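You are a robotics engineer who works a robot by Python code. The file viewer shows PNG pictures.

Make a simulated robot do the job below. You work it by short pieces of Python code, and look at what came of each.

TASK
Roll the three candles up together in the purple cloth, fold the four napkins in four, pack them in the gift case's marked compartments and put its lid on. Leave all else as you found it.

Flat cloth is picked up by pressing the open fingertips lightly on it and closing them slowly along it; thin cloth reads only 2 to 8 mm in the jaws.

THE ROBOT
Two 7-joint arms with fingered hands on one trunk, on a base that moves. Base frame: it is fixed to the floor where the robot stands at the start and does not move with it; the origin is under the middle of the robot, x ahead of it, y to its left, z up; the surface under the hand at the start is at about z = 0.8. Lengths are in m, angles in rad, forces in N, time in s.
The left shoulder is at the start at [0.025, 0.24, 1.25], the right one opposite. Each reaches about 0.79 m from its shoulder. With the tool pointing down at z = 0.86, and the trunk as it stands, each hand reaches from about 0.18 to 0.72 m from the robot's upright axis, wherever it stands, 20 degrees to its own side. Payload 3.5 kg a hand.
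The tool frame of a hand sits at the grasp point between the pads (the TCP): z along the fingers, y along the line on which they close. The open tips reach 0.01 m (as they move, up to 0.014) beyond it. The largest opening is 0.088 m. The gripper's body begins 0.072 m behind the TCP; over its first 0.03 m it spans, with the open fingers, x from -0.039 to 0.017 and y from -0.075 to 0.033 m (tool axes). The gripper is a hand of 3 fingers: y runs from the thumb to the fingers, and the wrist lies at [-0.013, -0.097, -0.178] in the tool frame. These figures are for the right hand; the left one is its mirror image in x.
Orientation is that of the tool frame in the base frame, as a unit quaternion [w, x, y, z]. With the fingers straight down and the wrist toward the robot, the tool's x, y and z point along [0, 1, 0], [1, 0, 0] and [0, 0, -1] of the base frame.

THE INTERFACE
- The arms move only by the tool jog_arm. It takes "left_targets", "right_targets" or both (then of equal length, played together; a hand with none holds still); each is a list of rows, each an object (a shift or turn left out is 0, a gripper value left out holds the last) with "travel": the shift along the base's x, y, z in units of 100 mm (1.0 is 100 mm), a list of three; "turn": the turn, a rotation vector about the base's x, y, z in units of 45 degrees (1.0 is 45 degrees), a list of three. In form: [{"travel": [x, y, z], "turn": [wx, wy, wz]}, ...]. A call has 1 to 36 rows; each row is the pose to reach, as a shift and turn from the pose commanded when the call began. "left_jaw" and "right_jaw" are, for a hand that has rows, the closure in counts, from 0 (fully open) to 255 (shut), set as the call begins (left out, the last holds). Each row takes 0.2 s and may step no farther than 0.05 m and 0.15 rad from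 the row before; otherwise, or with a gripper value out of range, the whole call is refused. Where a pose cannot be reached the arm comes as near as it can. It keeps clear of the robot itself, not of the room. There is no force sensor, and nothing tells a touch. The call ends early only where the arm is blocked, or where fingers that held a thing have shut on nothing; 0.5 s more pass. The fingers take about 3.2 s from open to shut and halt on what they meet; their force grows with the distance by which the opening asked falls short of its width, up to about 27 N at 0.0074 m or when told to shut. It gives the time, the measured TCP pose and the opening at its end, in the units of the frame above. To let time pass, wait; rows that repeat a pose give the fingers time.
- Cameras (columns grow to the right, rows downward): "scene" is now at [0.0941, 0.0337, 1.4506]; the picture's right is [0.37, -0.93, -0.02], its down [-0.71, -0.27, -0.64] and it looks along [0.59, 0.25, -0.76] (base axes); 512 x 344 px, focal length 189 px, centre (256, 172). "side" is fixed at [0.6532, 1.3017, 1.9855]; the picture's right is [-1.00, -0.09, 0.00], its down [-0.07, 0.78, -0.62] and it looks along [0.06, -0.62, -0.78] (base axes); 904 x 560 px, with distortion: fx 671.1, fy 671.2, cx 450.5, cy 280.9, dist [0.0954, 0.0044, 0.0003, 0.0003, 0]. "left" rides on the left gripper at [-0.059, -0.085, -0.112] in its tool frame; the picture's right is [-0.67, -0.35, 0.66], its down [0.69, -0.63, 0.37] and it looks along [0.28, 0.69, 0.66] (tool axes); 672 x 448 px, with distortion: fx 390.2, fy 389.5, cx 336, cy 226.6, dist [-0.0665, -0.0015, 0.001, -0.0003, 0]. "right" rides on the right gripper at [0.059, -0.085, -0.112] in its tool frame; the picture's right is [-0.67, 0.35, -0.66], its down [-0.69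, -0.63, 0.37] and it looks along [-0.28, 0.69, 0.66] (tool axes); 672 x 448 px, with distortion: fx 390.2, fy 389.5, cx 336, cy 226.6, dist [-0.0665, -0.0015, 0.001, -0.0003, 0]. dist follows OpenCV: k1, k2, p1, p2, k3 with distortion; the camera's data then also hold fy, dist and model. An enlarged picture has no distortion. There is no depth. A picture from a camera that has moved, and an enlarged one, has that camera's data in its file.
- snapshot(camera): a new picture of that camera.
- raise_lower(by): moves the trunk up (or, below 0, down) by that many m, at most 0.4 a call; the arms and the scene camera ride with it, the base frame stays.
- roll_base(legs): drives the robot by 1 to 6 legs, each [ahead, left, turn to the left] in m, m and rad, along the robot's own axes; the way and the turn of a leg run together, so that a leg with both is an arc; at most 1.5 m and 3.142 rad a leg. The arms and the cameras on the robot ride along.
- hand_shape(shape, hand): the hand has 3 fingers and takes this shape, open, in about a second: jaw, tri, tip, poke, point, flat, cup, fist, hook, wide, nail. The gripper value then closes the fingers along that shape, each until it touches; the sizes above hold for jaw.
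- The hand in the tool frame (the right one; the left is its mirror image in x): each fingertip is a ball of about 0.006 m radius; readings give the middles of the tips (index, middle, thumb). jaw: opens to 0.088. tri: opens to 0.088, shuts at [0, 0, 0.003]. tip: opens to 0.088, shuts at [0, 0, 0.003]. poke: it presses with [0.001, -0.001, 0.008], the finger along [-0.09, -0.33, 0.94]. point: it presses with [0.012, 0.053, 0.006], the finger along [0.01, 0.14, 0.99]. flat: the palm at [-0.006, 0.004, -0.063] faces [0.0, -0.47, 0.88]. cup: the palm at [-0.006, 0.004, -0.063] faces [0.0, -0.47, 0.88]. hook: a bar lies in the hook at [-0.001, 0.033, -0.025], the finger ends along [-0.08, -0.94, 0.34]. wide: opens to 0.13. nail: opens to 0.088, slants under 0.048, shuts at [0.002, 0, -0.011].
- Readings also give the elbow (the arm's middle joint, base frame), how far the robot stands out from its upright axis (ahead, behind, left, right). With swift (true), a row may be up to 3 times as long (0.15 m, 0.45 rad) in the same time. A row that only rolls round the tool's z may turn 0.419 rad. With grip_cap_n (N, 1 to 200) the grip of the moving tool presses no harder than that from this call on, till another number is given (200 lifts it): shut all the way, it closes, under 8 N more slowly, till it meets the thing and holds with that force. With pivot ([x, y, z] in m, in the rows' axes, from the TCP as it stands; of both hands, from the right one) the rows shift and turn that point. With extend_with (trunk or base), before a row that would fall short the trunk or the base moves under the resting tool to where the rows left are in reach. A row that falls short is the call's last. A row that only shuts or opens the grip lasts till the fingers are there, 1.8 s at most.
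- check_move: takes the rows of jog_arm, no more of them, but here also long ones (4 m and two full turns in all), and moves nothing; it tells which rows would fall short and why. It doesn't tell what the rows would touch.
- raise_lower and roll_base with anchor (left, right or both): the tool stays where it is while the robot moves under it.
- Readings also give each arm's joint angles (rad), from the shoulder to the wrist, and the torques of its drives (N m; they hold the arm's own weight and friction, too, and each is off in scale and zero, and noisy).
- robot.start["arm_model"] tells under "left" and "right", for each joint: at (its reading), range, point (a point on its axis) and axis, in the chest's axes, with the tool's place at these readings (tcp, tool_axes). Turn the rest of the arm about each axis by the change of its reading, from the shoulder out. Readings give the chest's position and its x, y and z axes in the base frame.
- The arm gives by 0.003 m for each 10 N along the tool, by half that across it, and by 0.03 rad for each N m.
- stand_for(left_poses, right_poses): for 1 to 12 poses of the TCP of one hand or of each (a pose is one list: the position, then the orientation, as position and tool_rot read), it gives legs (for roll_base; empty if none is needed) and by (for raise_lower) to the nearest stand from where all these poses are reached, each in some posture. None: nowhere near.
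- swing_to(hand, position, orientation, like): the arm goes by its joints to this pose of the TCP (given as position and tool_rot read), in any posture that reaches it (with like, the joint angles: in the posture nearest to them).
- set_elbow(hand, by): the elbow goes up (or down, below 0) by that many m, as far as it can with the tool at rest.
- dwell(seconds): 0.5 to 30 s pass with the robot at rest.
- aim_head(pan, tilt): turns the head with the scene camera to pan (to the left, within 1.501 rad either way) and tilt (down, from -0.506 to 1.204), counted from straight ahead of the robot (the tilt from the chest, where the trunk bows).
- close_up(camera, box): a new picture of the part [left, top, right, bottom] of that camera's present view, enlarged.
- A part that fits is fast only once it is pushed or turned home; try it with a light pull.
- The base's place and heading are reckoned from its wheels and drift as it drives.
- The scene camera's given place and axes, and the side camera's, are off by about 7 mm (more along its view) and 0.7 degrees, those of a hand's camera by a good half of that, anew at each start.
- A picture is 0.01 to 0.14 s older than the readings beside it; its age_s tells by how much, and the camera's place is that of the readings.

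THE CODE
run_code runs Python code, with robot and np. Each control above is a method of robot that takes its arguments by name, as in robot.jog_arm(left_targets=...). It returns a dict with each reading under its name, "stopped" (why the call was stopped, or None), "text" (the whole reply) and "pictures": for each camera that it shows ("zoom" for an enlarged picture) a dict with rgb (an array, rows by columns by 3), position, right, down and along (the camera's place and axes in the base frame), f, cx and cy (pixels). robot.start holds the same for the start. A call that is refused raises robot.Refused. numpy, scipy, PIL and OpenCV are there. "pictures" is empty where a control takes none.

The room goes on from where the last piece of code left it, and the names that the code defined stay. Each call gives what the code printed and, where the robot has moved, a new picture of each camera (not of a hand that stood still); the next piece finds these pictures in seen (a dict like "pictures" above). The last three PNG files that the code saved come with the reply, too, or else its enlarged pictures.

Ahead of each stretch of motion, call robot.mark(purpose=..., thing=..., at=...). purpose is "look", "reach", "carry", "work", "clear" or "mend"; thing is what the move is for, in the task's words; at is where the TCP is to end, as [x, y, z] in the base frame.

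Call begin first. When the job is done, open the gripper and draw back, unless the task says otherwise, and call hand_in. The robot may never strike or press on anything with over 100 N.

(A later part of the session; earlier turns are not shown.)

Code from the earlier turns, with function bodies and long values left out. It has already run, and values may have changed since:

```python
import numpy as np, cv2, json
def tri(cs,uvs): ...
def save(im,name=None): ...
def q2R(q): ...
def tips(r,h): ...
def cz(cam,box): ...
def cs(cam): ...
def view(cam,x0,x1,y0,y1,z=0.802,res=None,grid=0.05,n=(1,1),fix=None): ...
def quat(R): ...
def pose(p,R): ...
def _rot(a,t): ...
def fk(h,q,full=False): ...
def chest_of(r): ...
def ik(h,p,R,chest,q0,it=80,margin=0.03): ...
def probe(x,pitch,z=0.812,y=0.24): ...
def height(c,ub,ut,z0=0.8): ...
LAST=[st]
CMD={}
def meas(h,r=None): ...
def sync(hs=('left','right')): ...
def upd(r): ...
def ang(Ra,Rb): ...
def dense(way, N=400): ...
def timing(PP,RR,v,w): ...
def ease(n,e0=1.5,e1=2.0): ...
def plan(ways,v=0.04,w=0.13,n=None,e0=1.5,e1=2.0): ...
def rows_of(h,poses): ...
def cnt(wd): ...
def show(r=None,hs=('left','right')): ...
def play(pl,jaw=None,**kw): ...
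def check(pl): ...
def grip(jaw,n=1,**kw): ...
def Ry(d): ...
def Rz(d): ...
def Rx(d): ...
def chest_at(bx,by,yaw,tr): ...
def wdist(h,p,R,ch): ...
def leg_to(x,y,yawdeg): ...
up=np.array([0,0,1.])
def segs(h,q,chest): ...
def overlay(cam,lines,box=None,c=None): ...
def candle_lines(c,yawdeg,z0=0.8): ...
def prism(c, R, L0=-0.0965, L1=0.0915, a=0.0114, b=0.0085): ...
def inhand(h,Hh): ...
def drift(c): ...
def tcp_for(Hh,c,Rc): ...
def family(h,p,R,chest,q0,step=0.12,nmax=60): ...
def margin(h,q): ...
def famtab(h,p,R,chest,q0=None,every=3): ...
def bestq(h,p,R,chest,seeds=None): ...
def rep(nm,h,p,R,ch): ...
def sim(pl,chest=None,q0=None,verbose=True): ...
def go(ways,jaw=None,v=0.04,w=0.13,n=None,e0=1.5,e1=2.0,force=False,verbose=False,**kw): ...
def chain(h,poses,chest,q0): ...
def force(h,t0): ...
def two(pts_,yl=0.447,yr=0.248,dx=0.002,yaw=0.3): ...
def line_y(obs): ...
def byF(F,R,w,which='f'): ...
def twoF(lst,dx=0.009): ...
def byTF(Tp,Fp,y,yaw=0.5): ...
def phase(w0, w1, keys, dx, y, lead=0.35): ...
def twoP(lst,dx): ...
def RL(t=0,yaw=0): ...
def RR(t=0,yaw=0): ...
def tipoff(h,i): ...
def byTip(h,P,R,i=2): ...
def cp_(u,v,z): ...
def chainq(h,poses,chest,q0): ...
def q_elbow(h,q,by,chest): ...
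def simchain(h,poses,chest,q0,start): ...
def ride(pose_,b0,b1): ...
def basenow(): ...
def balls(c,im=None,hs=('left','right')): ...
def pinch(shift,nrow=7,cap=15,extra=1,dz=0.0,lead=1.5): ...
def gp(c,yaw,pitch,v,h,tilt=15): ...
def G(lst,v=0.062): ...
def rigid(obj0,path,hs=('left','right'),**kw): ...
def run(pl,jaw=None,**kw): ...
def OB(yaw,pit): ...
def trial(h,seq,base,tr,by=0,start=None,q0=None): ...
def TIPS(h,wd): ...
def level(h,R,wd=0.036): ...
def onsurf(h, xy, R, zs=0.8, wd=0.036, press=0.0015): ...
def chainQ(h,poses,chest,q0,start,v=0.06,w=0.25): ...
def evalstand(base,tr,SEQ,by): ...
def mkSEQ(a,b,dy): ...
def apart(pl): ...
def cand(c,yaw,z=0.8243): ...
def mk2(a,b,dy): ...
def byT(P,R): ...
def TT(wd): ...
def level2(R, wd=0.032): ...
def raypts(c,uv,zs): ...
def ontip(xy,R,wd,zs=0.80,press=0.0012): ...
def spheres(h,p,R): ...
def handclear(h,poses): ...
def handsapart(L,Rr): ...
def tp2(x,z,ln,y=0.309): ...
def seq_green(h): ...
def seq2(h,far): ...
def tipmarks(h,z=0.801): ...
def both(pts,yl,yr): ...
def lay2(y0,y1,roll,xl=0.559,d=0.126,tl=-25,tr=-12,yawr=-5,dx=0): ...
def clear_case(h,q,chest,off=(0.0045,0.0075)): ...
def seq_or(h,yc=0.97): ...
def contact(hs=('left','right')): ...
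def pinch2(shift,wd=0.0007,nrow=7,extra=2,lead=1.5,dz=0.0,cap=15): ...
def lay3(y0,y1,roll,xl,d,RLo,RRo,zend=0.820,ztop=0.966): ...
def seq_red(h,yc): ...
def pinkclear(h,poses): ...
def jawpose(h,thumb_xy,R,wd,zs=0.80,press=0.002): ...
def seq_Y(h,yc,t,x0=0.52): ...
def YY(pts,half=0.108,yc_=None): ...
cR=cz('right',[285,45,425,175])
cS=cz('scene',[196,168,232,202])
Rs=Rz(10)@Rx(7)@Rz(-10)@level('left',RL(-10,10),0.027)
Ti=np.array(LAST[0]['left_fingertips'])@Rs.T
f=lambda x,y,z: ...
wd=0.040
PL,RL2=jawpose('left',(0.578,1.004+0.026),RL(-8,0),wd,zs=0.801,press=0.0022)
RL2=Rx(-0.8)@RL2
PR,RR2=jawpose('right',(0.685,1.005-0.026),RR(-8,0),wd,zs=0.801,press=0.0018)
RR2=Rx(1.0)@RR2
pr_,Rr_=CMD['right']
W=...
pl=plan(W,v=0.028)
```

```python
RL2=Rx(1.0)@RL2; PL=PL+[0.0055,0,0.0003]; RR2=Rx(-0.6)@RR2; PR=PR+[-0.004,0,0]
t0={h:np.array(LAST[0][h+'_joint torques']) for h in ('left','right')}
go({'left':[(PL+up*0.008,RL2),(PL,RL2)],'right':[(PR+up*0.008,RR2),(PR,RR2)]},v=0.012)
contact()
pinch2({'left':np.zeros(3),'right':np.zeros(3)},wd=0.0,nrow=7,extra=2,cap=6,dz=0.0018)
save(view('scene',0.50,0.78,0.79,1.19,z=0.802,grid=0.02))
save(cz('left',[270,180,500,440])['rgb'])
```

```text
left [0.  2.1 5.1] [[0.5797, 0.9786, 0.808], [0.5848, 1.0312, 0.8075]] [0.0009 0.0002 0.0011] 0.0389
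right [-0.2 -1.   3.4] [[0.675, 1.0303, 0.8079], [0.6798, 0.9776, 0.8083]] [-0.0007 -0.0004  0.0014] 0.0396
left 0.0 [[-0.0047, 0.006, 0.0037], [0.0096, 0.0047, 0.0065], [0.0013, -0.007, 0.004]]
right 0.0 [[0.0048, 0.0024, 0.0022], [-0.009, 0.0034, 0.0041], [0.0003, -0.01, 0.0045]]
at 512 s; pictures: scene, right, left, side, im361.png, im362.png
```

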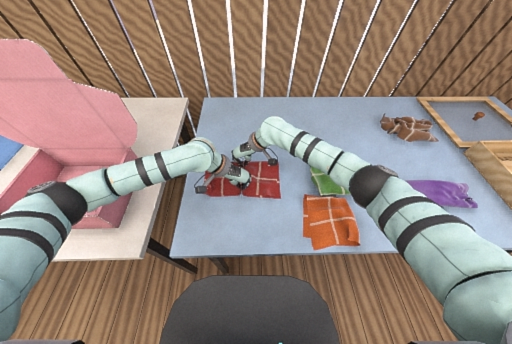

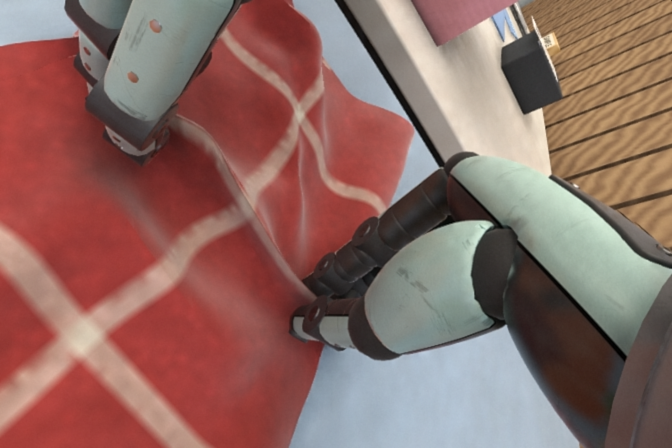

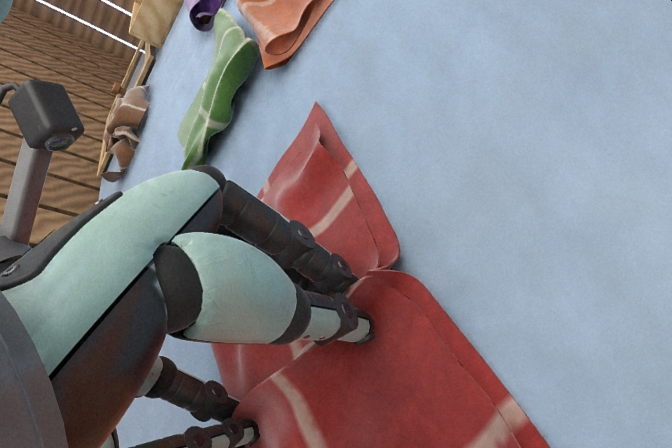

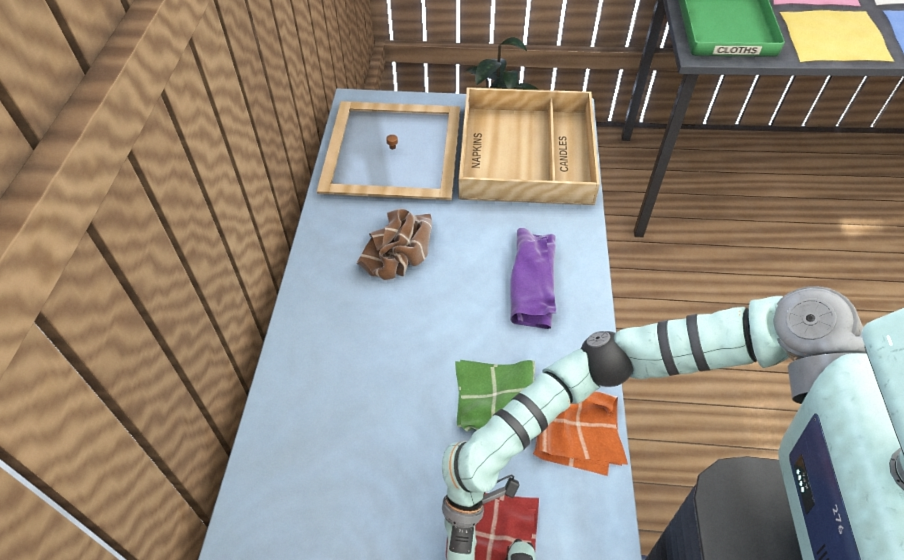

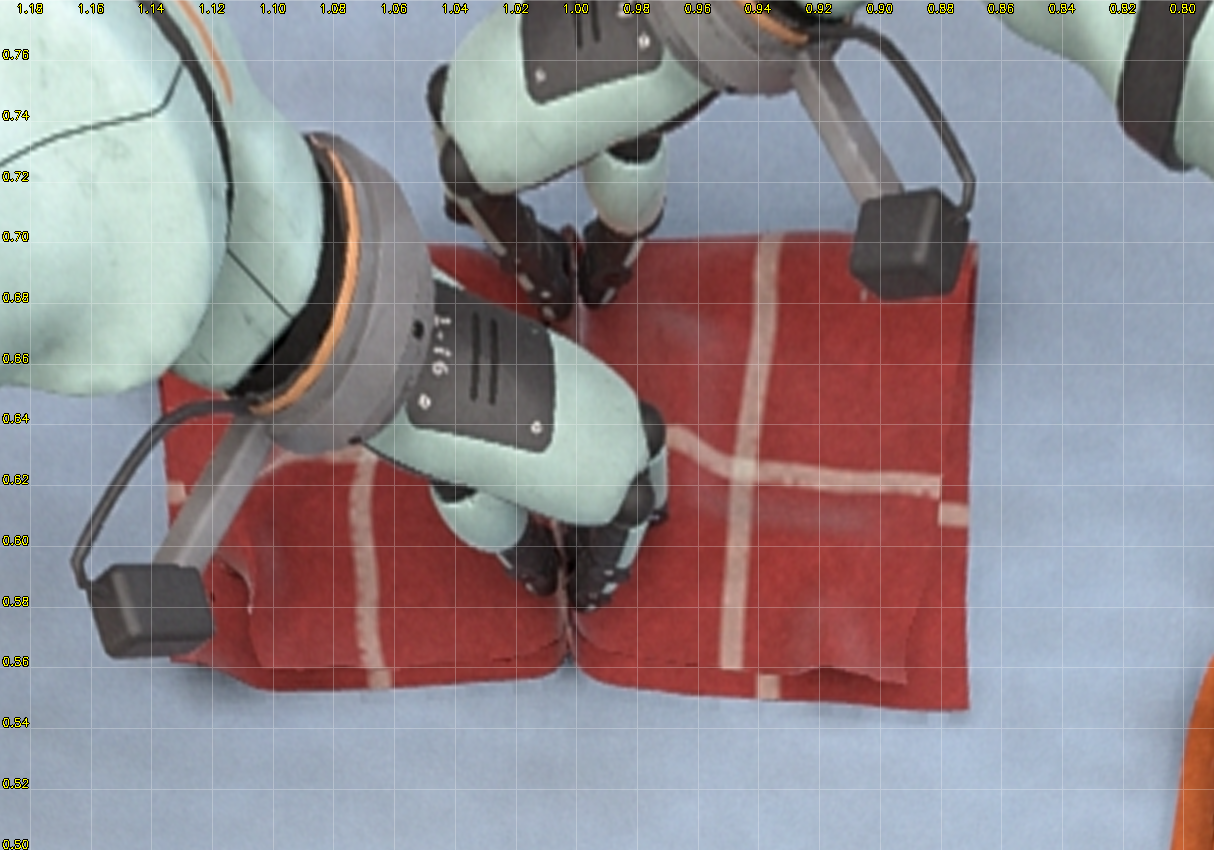

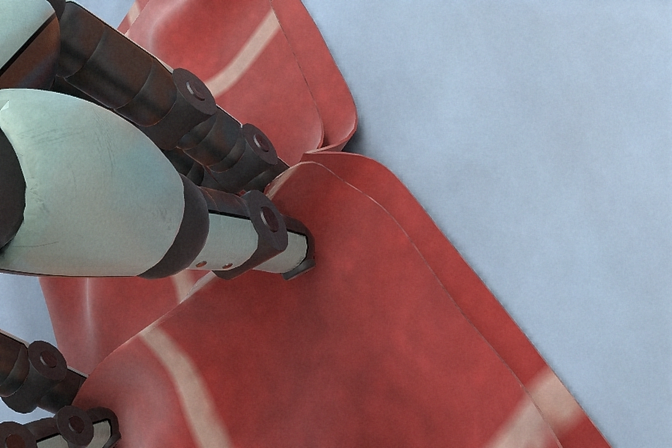

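```python
robot.mark(purpose='work',thing='red napkin',at=[0.583,1.03,0.96])
xl=CMD['left'][0][0]; xr=CMD['right'][0][0]; print(xl,xr)
go({'left':[((xl,1.005,0.88),RL(-10,0)),((xl-0.001,1.015,0.945),RL(-15,2)),((xl-0.001,1.05,0.956),RL(-16,2))],'right':[((xr,1.005,0.88),RR(-9,0)),((xr+0.001,1.015,0.945),RR(-12,-2)),((xr+0.001,1.05,0.956),RR(-12,-2))]},v=0.03)
for h in t0: print(LAST[0][h+'_fingertips'])
save(cz('scene',[180,100,300,210])['rgb'])
```

```text
0.5830071057698428 0.680507105769843
[[-0.0047, 0.006, 0.0037], [0.0096, 0.0047, 0.0065], [0.0013, -0.007, 0.004]]
[[0.0048, 0.0024, 0.0022], [-0.009, 0.0034, 0.0041], [0.0003, -0.01, 0.0045]]
at 514 s; pictures: scene, right, left, side, im363.png
```

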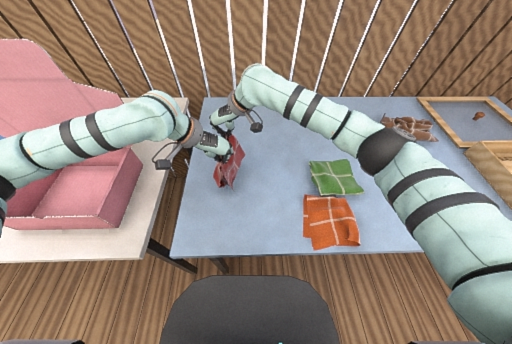

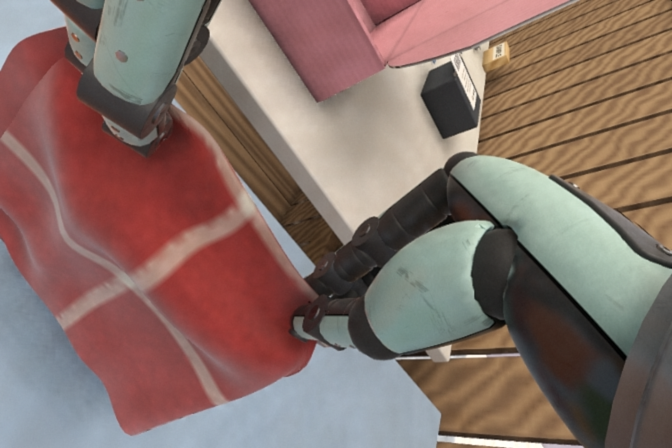

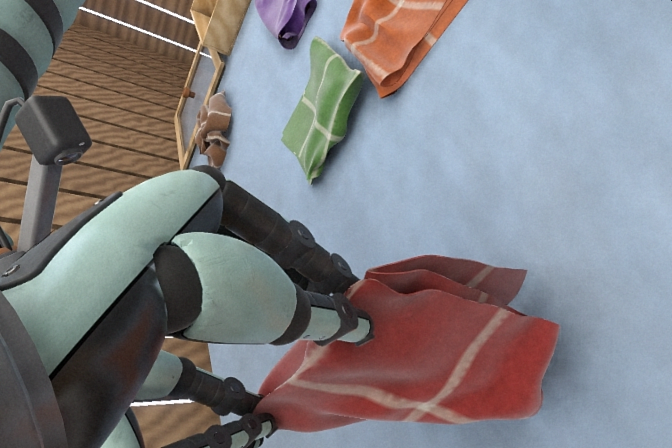

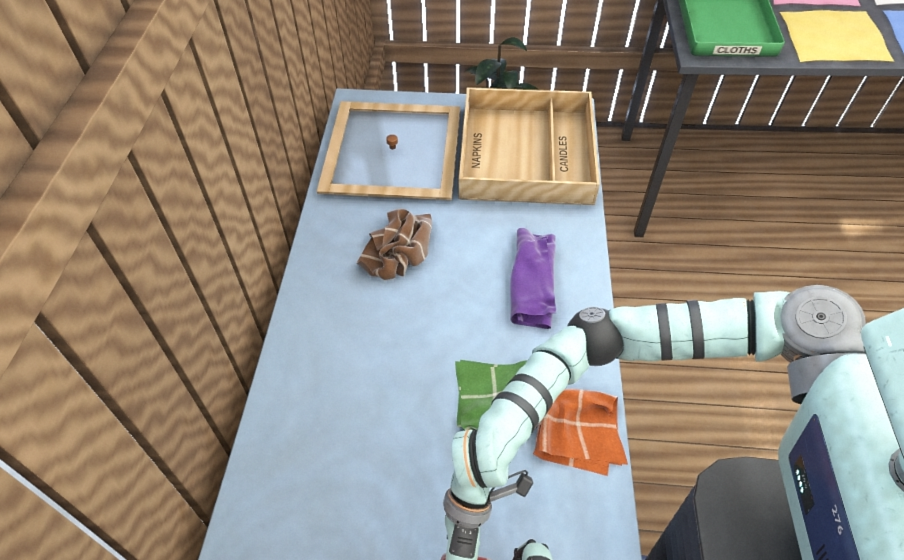

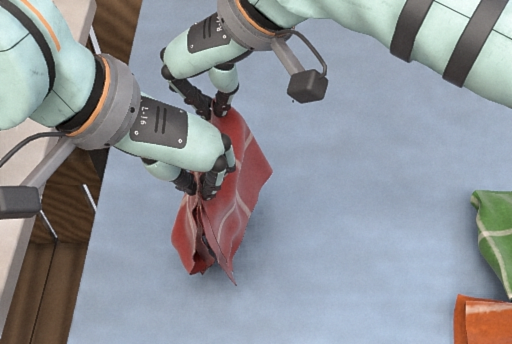

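```python
W=lay3(1.05,0.868,24,xl-0.001,xr-xl+0.003,RL(-16,2),RR(-12,-2),ztop=0.956)
robot.mark(purpose='work',thing='red napkin',at=list(map(float,W['left'][-1][0])))
go({h:W[h][1:] for h in W},v=0.028,verbose=True)
robot.mark(purpose='clear',thing='red napkin',at=[0.58,0.868,0.86])
grip({'left':0.02,'right':0.02},n=2)
go({h:[(CMD[h][0]+[0,-0.012,0.03],CMD[h][1])] for h in W},v=0.02)
save(view('scene',0.50,0.78,0.79,1.10,z=0.804,grid=0.02))
```

```text
left OK rows 10 worst 0.0001 q [ 1.3   0.18 -1.32  1.33  1.36 -1.41  0.18] elbow [0.47  1.159 1.061] arm to case/table [0.178 0.218] limit 4 0.48 step 0.13
right OK rows 10 worst 0.0001 q [ 0.77  0.56 -0.6   1.16  2.14 -1.14 -1.18] elbow [0.388 0.609 0.981] arm to case/table [0.397 0.142] limit 5 0.72 step 0.15
arms apart 0.092
at 520 s; pictures: scene, right, left, side, im364.png
```

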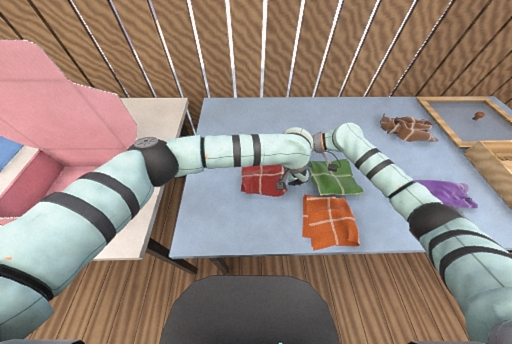

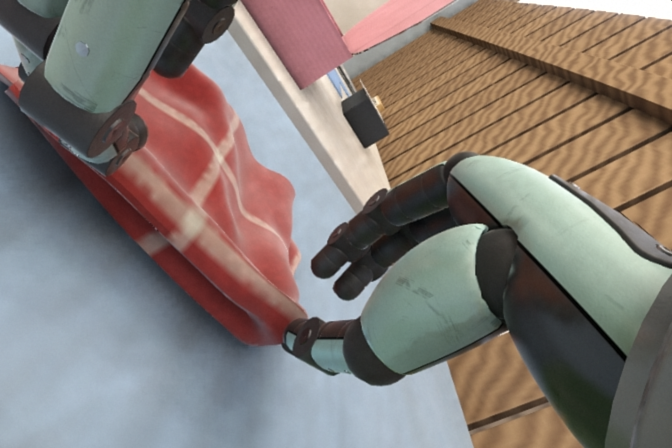

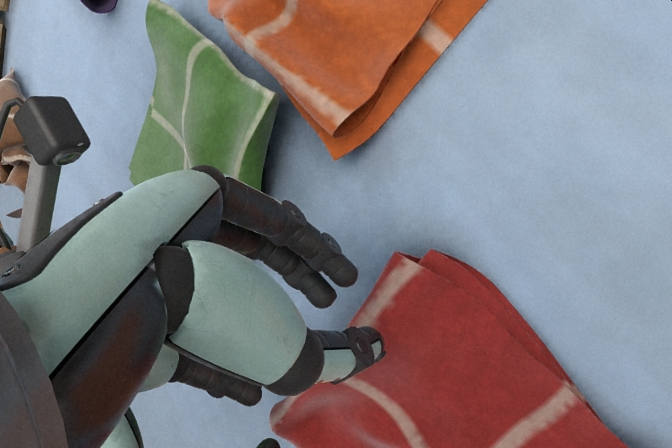

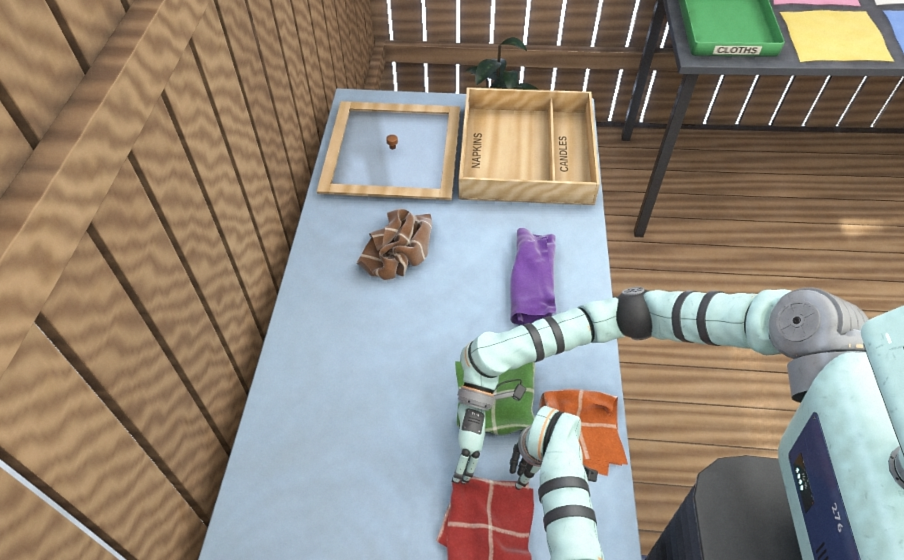

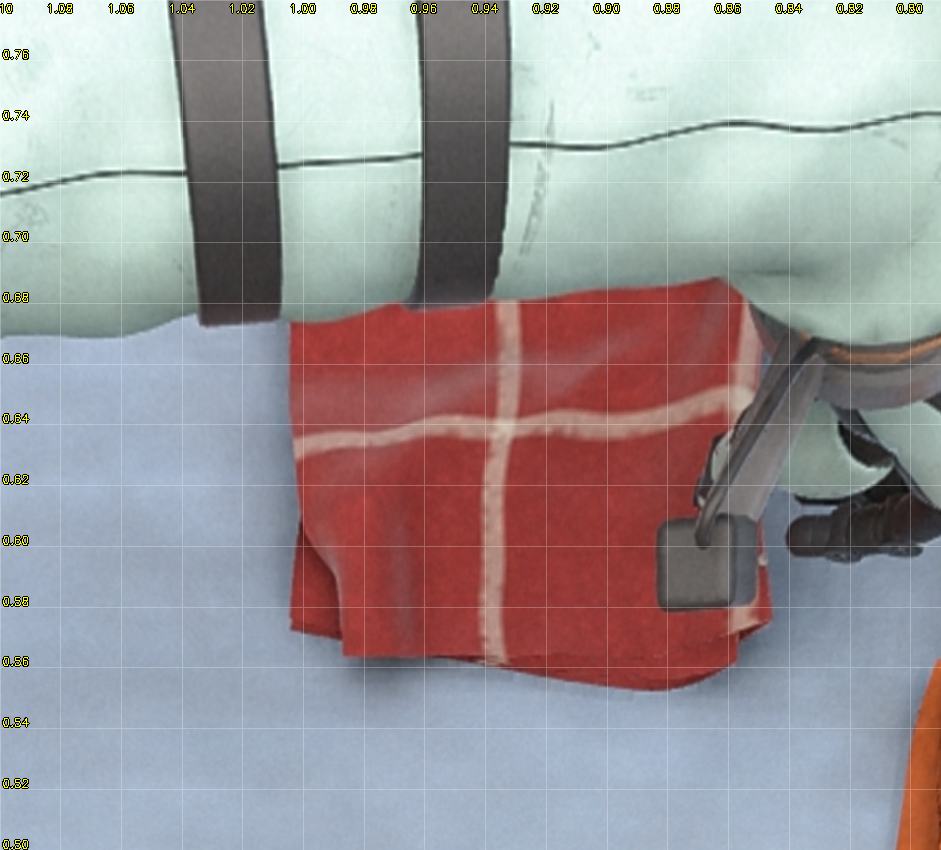

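```python
robot.mark(purpose='clear',thing='red napkin',at=[0.60,1.09,0.95])
W={'left':[(np.array([0.585,0.93,0.91]),RL(-16,12)),(np.array([0.60,1.09,0.955]),RL(-15,50))],'right':[(np.array([0.675,0.845,0.91]),RR(-14,-15)),(np.array([0.63,0.83,0.955]),RR(-15,-50))]}
pl=plan(W); print(handsapart(pl['left'],pl['right']).min()); run(pl,jaw={'left':0.03,'right':0.03})
save(view('scene',0.50,0.78,0.79,1.10,z=0.804,grid=0.02))
cD=cz('side',[345,200,450,290]); save(cD['rgb'])
save(view('side',0.76,1.0,0.12,0.44,z=0.802,grid=0.02))
```

```text
0.043
left OK rows 11 worst 0.0001 q [ 1.08  1.   -0.98  2.18  1.23 -1.53  1.06] elbow [0.413 1.398 1.109] arm to case/table [0.171 0.254] limit 4 0.33 step 0.16
right OK rows 11 worst 0.0001 q [ 1.09  0.97 -0.95  2.05  1.24 -1.48  0.93] elbow [0.412 0.535 1.103] arm to case/table [0.468 0.183] limit 4 0.46 step 0.23
arms apart 0.096
at 524 s; pictures: scene, right, left, side, im365.png, im366.png, im367.png
```

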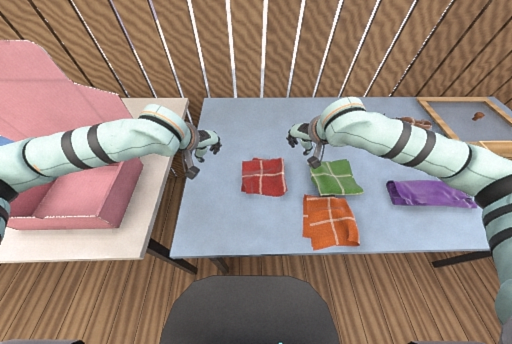

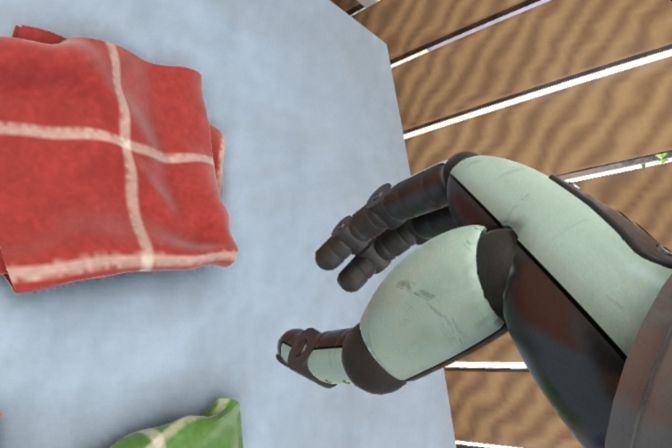

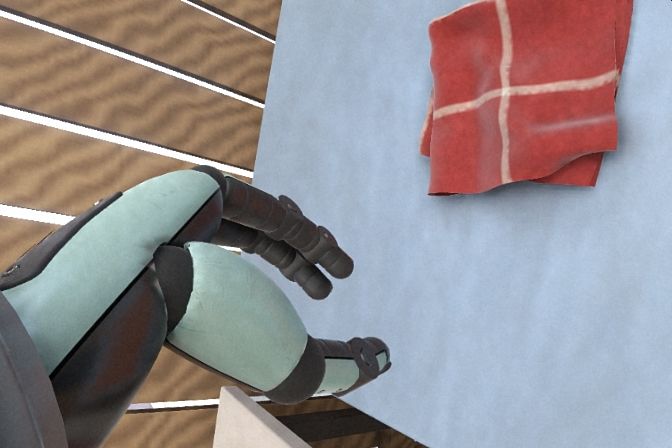

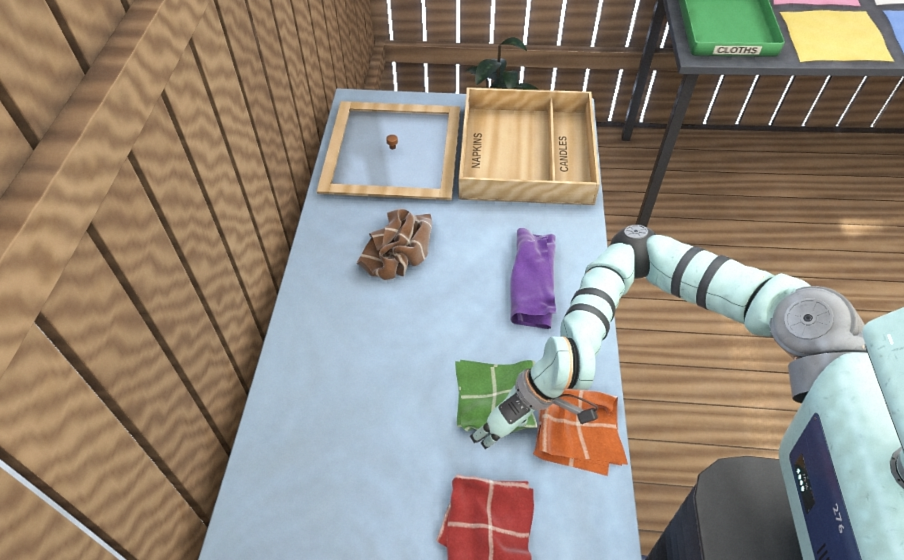

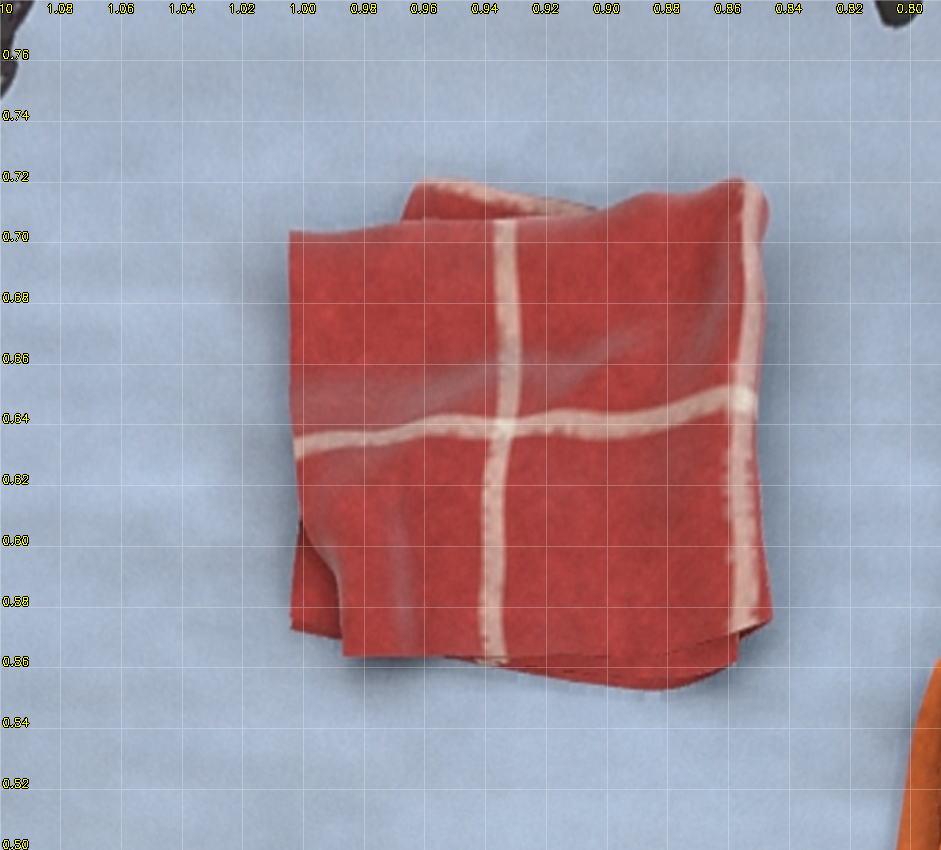

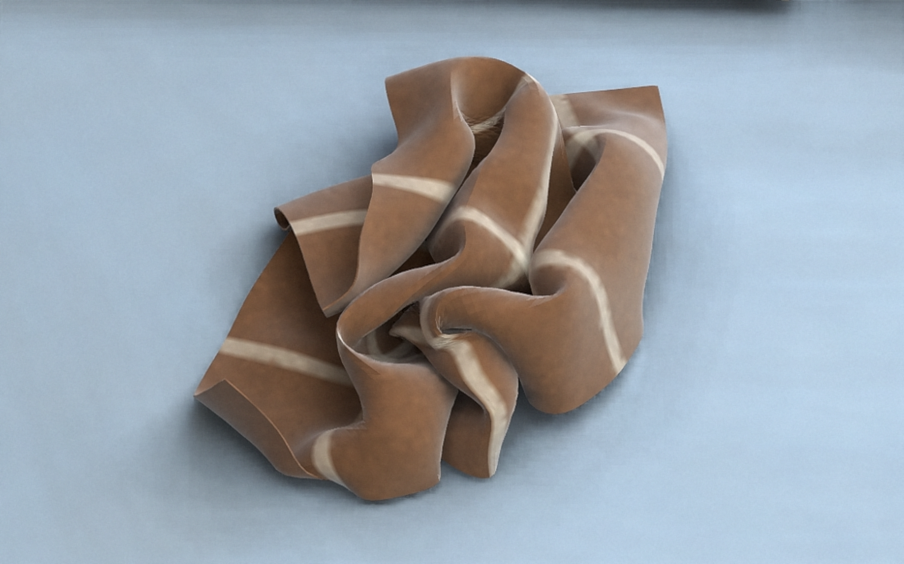

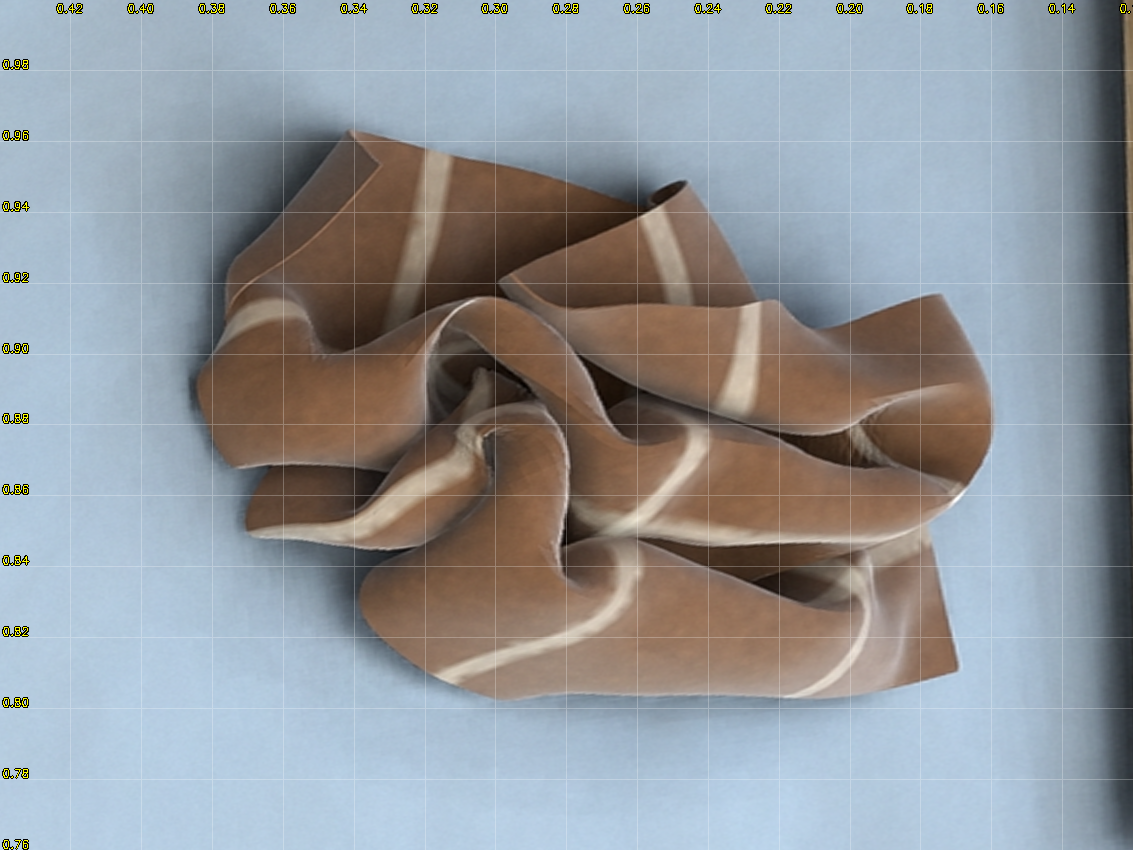

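```python
robot.mark(purpose='reach',thing='brown napkin',at=[0.82,0.20,0.835])
upd(robot.roll_base(legs=[leg_to(0.125,0.355,0)])); sync()
show()
save(view('scene',0.76,1.04,0.12,0.46,z=0.802,grid=0.02))
save(view('scene',0.38,0.82,-0.28,0.62,z=0.805,grid=0.02))
```

```text
left p [0.6051 0.5164 0.9548] err mm [0. 0. 0.] ang 0.0 w 0.0292 elb [0.409, 0.8179, 1.107] q [1.084, 0.988, -0.965, 2.175, 1.241, -1.555, 1.066]
right p [0.6391 0.2561 0.9553] err mm [0. 0. 0.] ang 0.0 w 0.0302 elb [0.423, -0.044, 1.1] q [1.061, 0.967, -0.913, 2.065, 1.246, -1.494, 0.92]
t 527.0 base [0.1331, 0.3796, 0.017] chest [0.1415, 0.3837, 1.1731] [0.9932, 0.015, -0.1156] trunk [-0.249, 0.205]
at 527 s; pictures: scene, right, left, side, im368.png, im369.png
```

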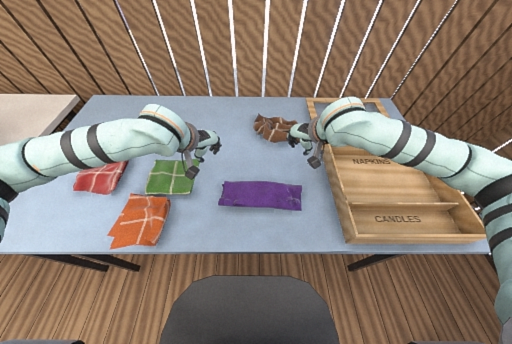

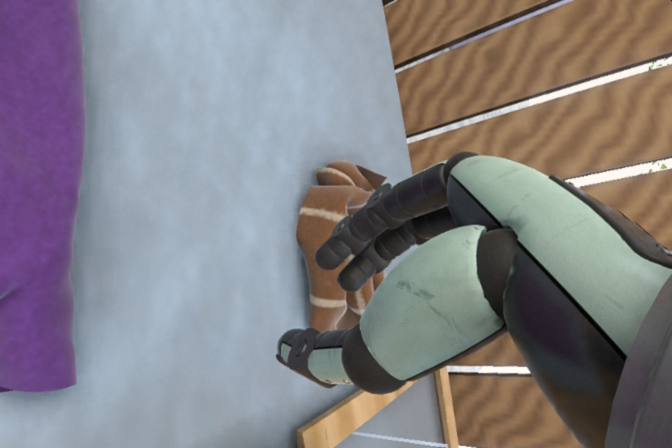

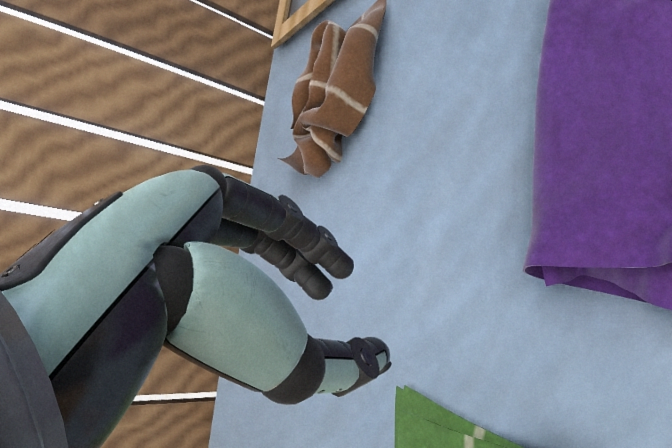

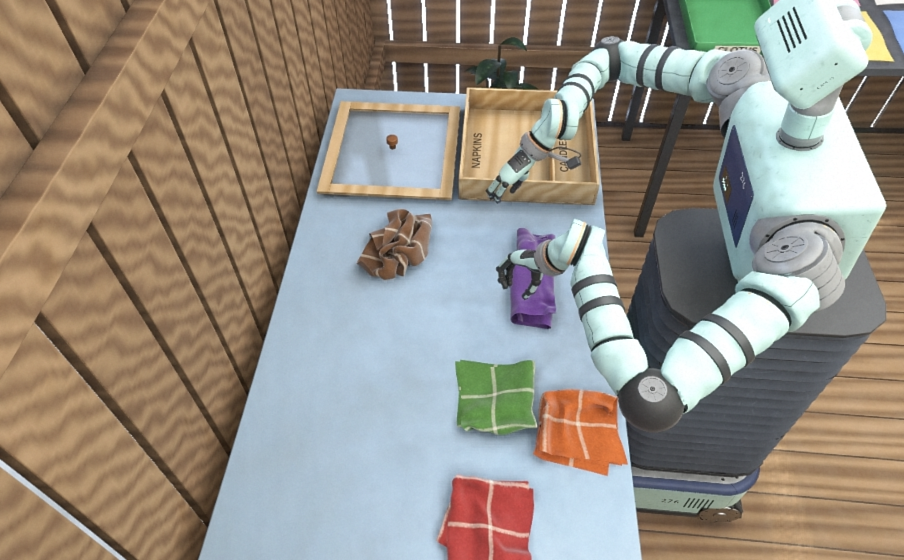

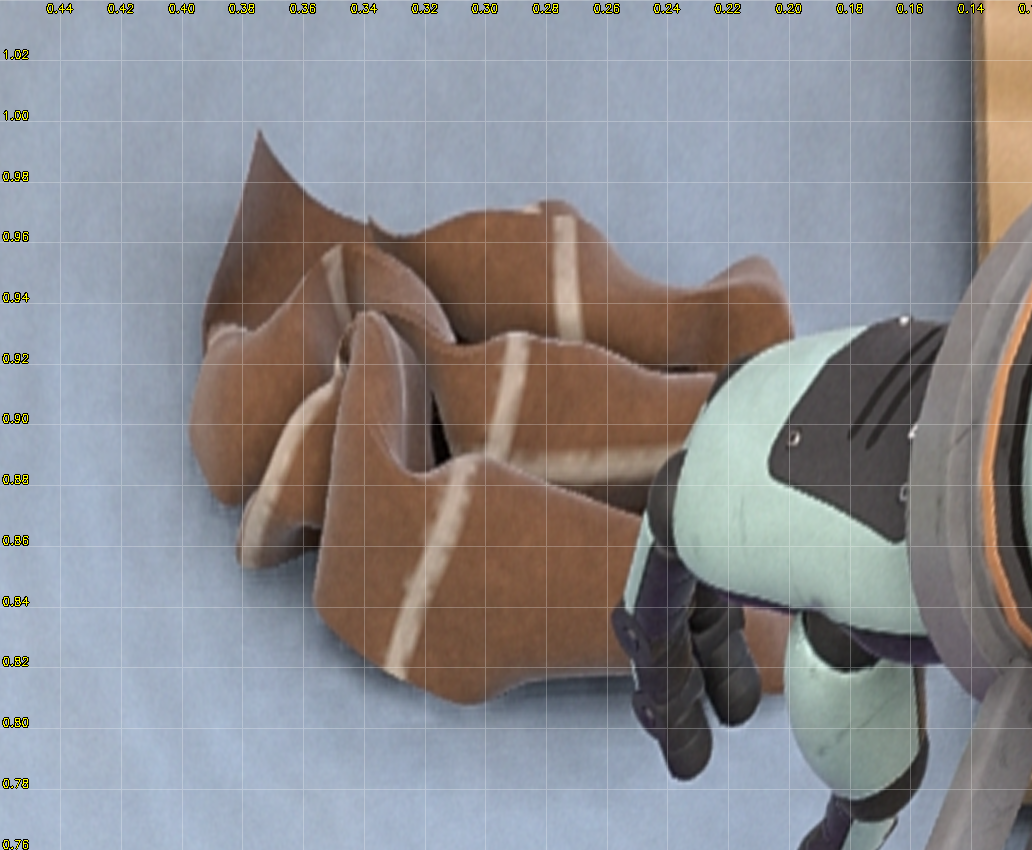

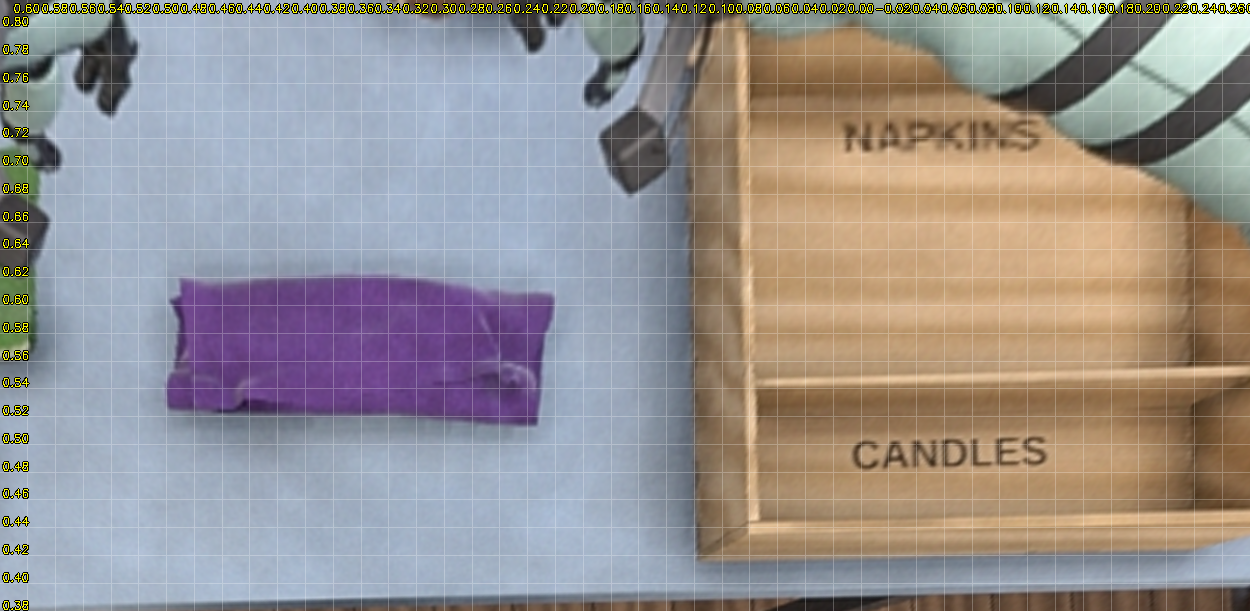

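```python
cL=cz('left',[265,0,400,190]); save(cL['rgb'])
cR=cz('right',[285,150,400,345]); save(cR['rgb'])
cS=cz('scene',[245,105,305,150]); save(cS['rgb'])
```

```text
at 527 s; pictures: im370.png, im371.png, im372.png
```

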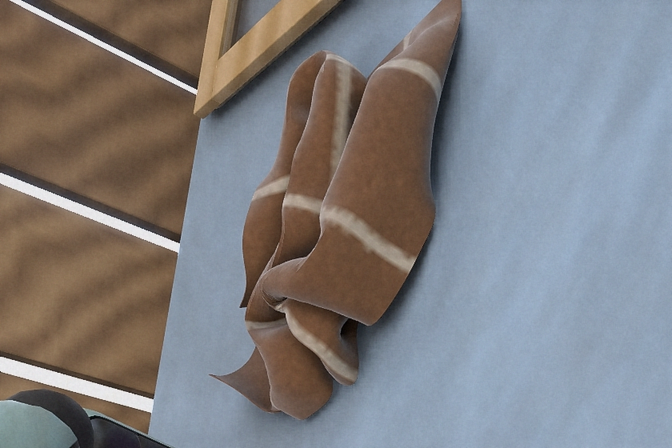

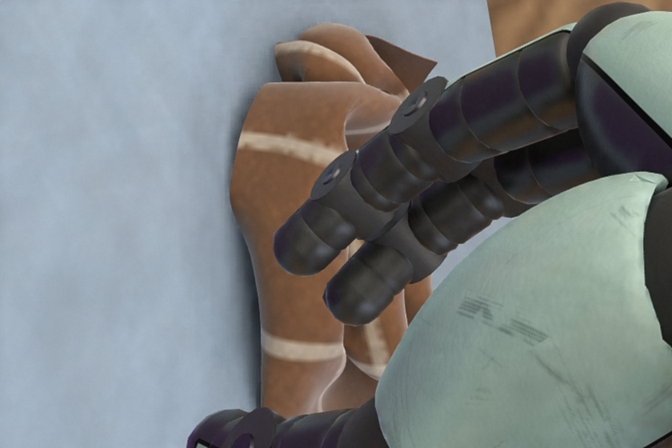

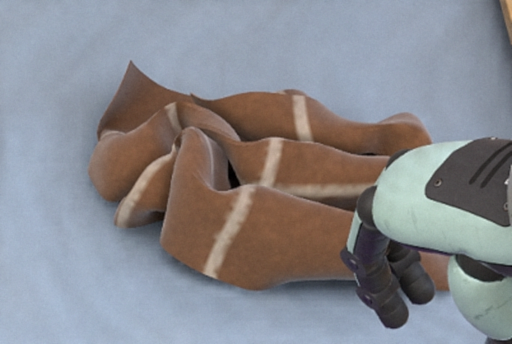

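```python
b0=basenow()
for tr in (-0.14,-0.16,-0.18):
    ch=chest_at(*b0,tr)
    for t,yw in ((-10,8),(-10,0),(-10,-10),(-15,0)):
        p,R=jawpose('right',(0.827,0.192),RR(t,yw),0.03)
        st=(CMD['right'][0]+up*(tr+0.08),CMD['right'][1]); q,e=ik('right',*st,ch,LAST[0]['right_joint angles'])
        r=chainQ('right',[(p+up*0.06,R),(p,R)],ch,q,st)
        print(tr,t,yw,'%.3f %.2f q%d c%.2f q6 %.2f'%(r['worst'],r['mg'],r['j'],r['cl'],r['q6']),r['q'].round(2),handclear('right',[(p,R)]))
```

```text
-0.14 -10 8 0.016 0.03 q4 c0.13 q6 1.23 [ 1.51  0.38 -0.88  0.06  2.39 -1.64 -1.46] (np.float64(0.012), np.float64(0.033))
-0.14 -10 0 0.004 0.16 q4 c0.12 q6 1.23 [ 1.46  0.43 -0.75  0.19  2.19 -1.51 -1.32] (np.float64(0.012), np.float64(0.033))
-0.14 -10 -10 0.000 0.43 q4 c0.12 q6 1.23 [ 1.33  0.52 -0.7   0.53  2.01 -1.36 -1.05] (np.float64(0.015), np.float64(0.033))
-0.14 -15 0 0.000 0.43 q4 c0.12 q6 1.19 [ 1.32  0.53 -0.69  0.54  2.08 -1.41 -1.24] (np.float64(0.004), np.float64(0.033))
-0.16 -10 8 0.003 0.16 q4 c0.13 q6 1.24 [ 1.51  0.45 -0.74  0.19  2.25 -1.67 -1.35] (np.float64(0.012), np.float64(0.033))
-0.16 -10 0 0.000 0.40 q4 c0.12 q6 1.25 [ 1.4   0.55 -0.71  0.51  2.13 -1.54 -1.13] (np.float64(0.012), np.float64(0.033))
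-0.16 -10 -10 0.000 0.40 q4 c0.12 q6 1.25 [ 1.32  0.61 -0.71  0.72  2.01 -1.38 -0.91] (np.float64(0.015), np.float64(0.033))
-0.16 -15 0 0.000 0.40 q4 c0.12 q6 1.21 [ 1.31  0.62 -0.7   0.73  2.08 -1.43 -1.11] (np.float64(0.004), np.float64(0.033))
-0.18 -10 8 0.000 0.35 q4 c0.12 q6 1.29 [ 1.45  0.58 -0.7   0.55  2.21 -1.69 -1.13] (np.float64(0.012), np.float64(0.033))
-0.18 -10 0 0.000 0.36 q4 c0.12 q6 1.29 [ 1.39  0.64 -0.69  0.72  2.13 -1.56 -0.98] (np.float64(0.012), np.float64(0.033))
-0.18 -10 -10 0.000 0.36 q4 c0.11 q6 1.30 [ 1.33  0.68 -0.69  0.87  2.   -1.42 -0.79] (np.float64(0.015), np.float64(0.033))
-0.18 -15 0 0.000 0.36 q4 c0.11 q6 1.26 [ 1.32  0.69 -0.68  0.88  2.07 -1.45 -1.  ] (np.float64(0.004), np.float64(0.033))
at 527 s; pictures: none, as the robot has not moved
```

```python
robot.mark(purpose='reach',thing='brown napkin',at=[0.827,0.21,0.84])
upd(robot.raise_lower(by=-0.08,anchor='both')); sync()
wd=0.03
PA,RA=jawpose('right',(0.828,0.192),RR(-10,-5),wd,press=0.0015)
W={'right':[(PA+up*0.09+[-0.04,0.01,0],RA),(PA+up*0.045,RA)],'left':[(np.array([0.74,0.52,0.94]),RL(-20,35))]}
run(plan(W))
show()
cR=cs('right'); T=tips(LAST[0],'right'); print(T.round(4)); save(overlay('right',[np.r_[t[:2],0.801] for t in T]))
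save(view('right',0.78,0.88,0.15,0.27,z=0.802,grid=0.01))
save(view('scene',0.76,1.04,0.12,0.46,z=0.802,grid=0.02))
```

```text
right OK rows 10 worst 0.0001 q [ 1.38  0.61 -0.63  0.7   2.04 -1.56 -0.9 ] elbow [0.519 0.069 1.02 ] arm to case/table [0.15  0.218] limit 4 0.35 step 0.27
left OK rows 10 worst 0.0001 q [ 1.3   0.93 -0.78  1.75  1.49 -1.42  0.34] elbow [0.471 0.788 1.038] arm to case/table [0.5   0.238] limit 4 0.23 step 0.11
arms apart 0.234
left p [0.7407 0.5196 0.9387] err mm [ 0.7 -0.4 -1.3] ang 0.3 w 0.0292 elb [0.469, 0.79, 1.041] q [1.311, 0.932, -0.798, 1.761, 1.497, -1.417, 0.356]
right p [0.83   0.2133 0.8528] err mm [ 0.8  0.2 -1.6] ang 0.3 w 0.0302 elb [0.515, 0.066, 1.019] q [1.365, 0.616, -0.616, 0.726, 2.037, -1.56, -0.887]
t 531.9 base [0.1331, 0.3796, 0.017] chest [0.1732, 0.382, 1.0889] [0.976, 0.015, -0.2172] trunk [-0.169, 0.285]
[[0.8281 0.2347 0.85  ]
 [0.8408 0.233  0.852 ]
 [0.8283 0.1914 0.8505]]
at 532 s; pictures: scene, right, left, side, im373.png, im374.png, im375.png
```

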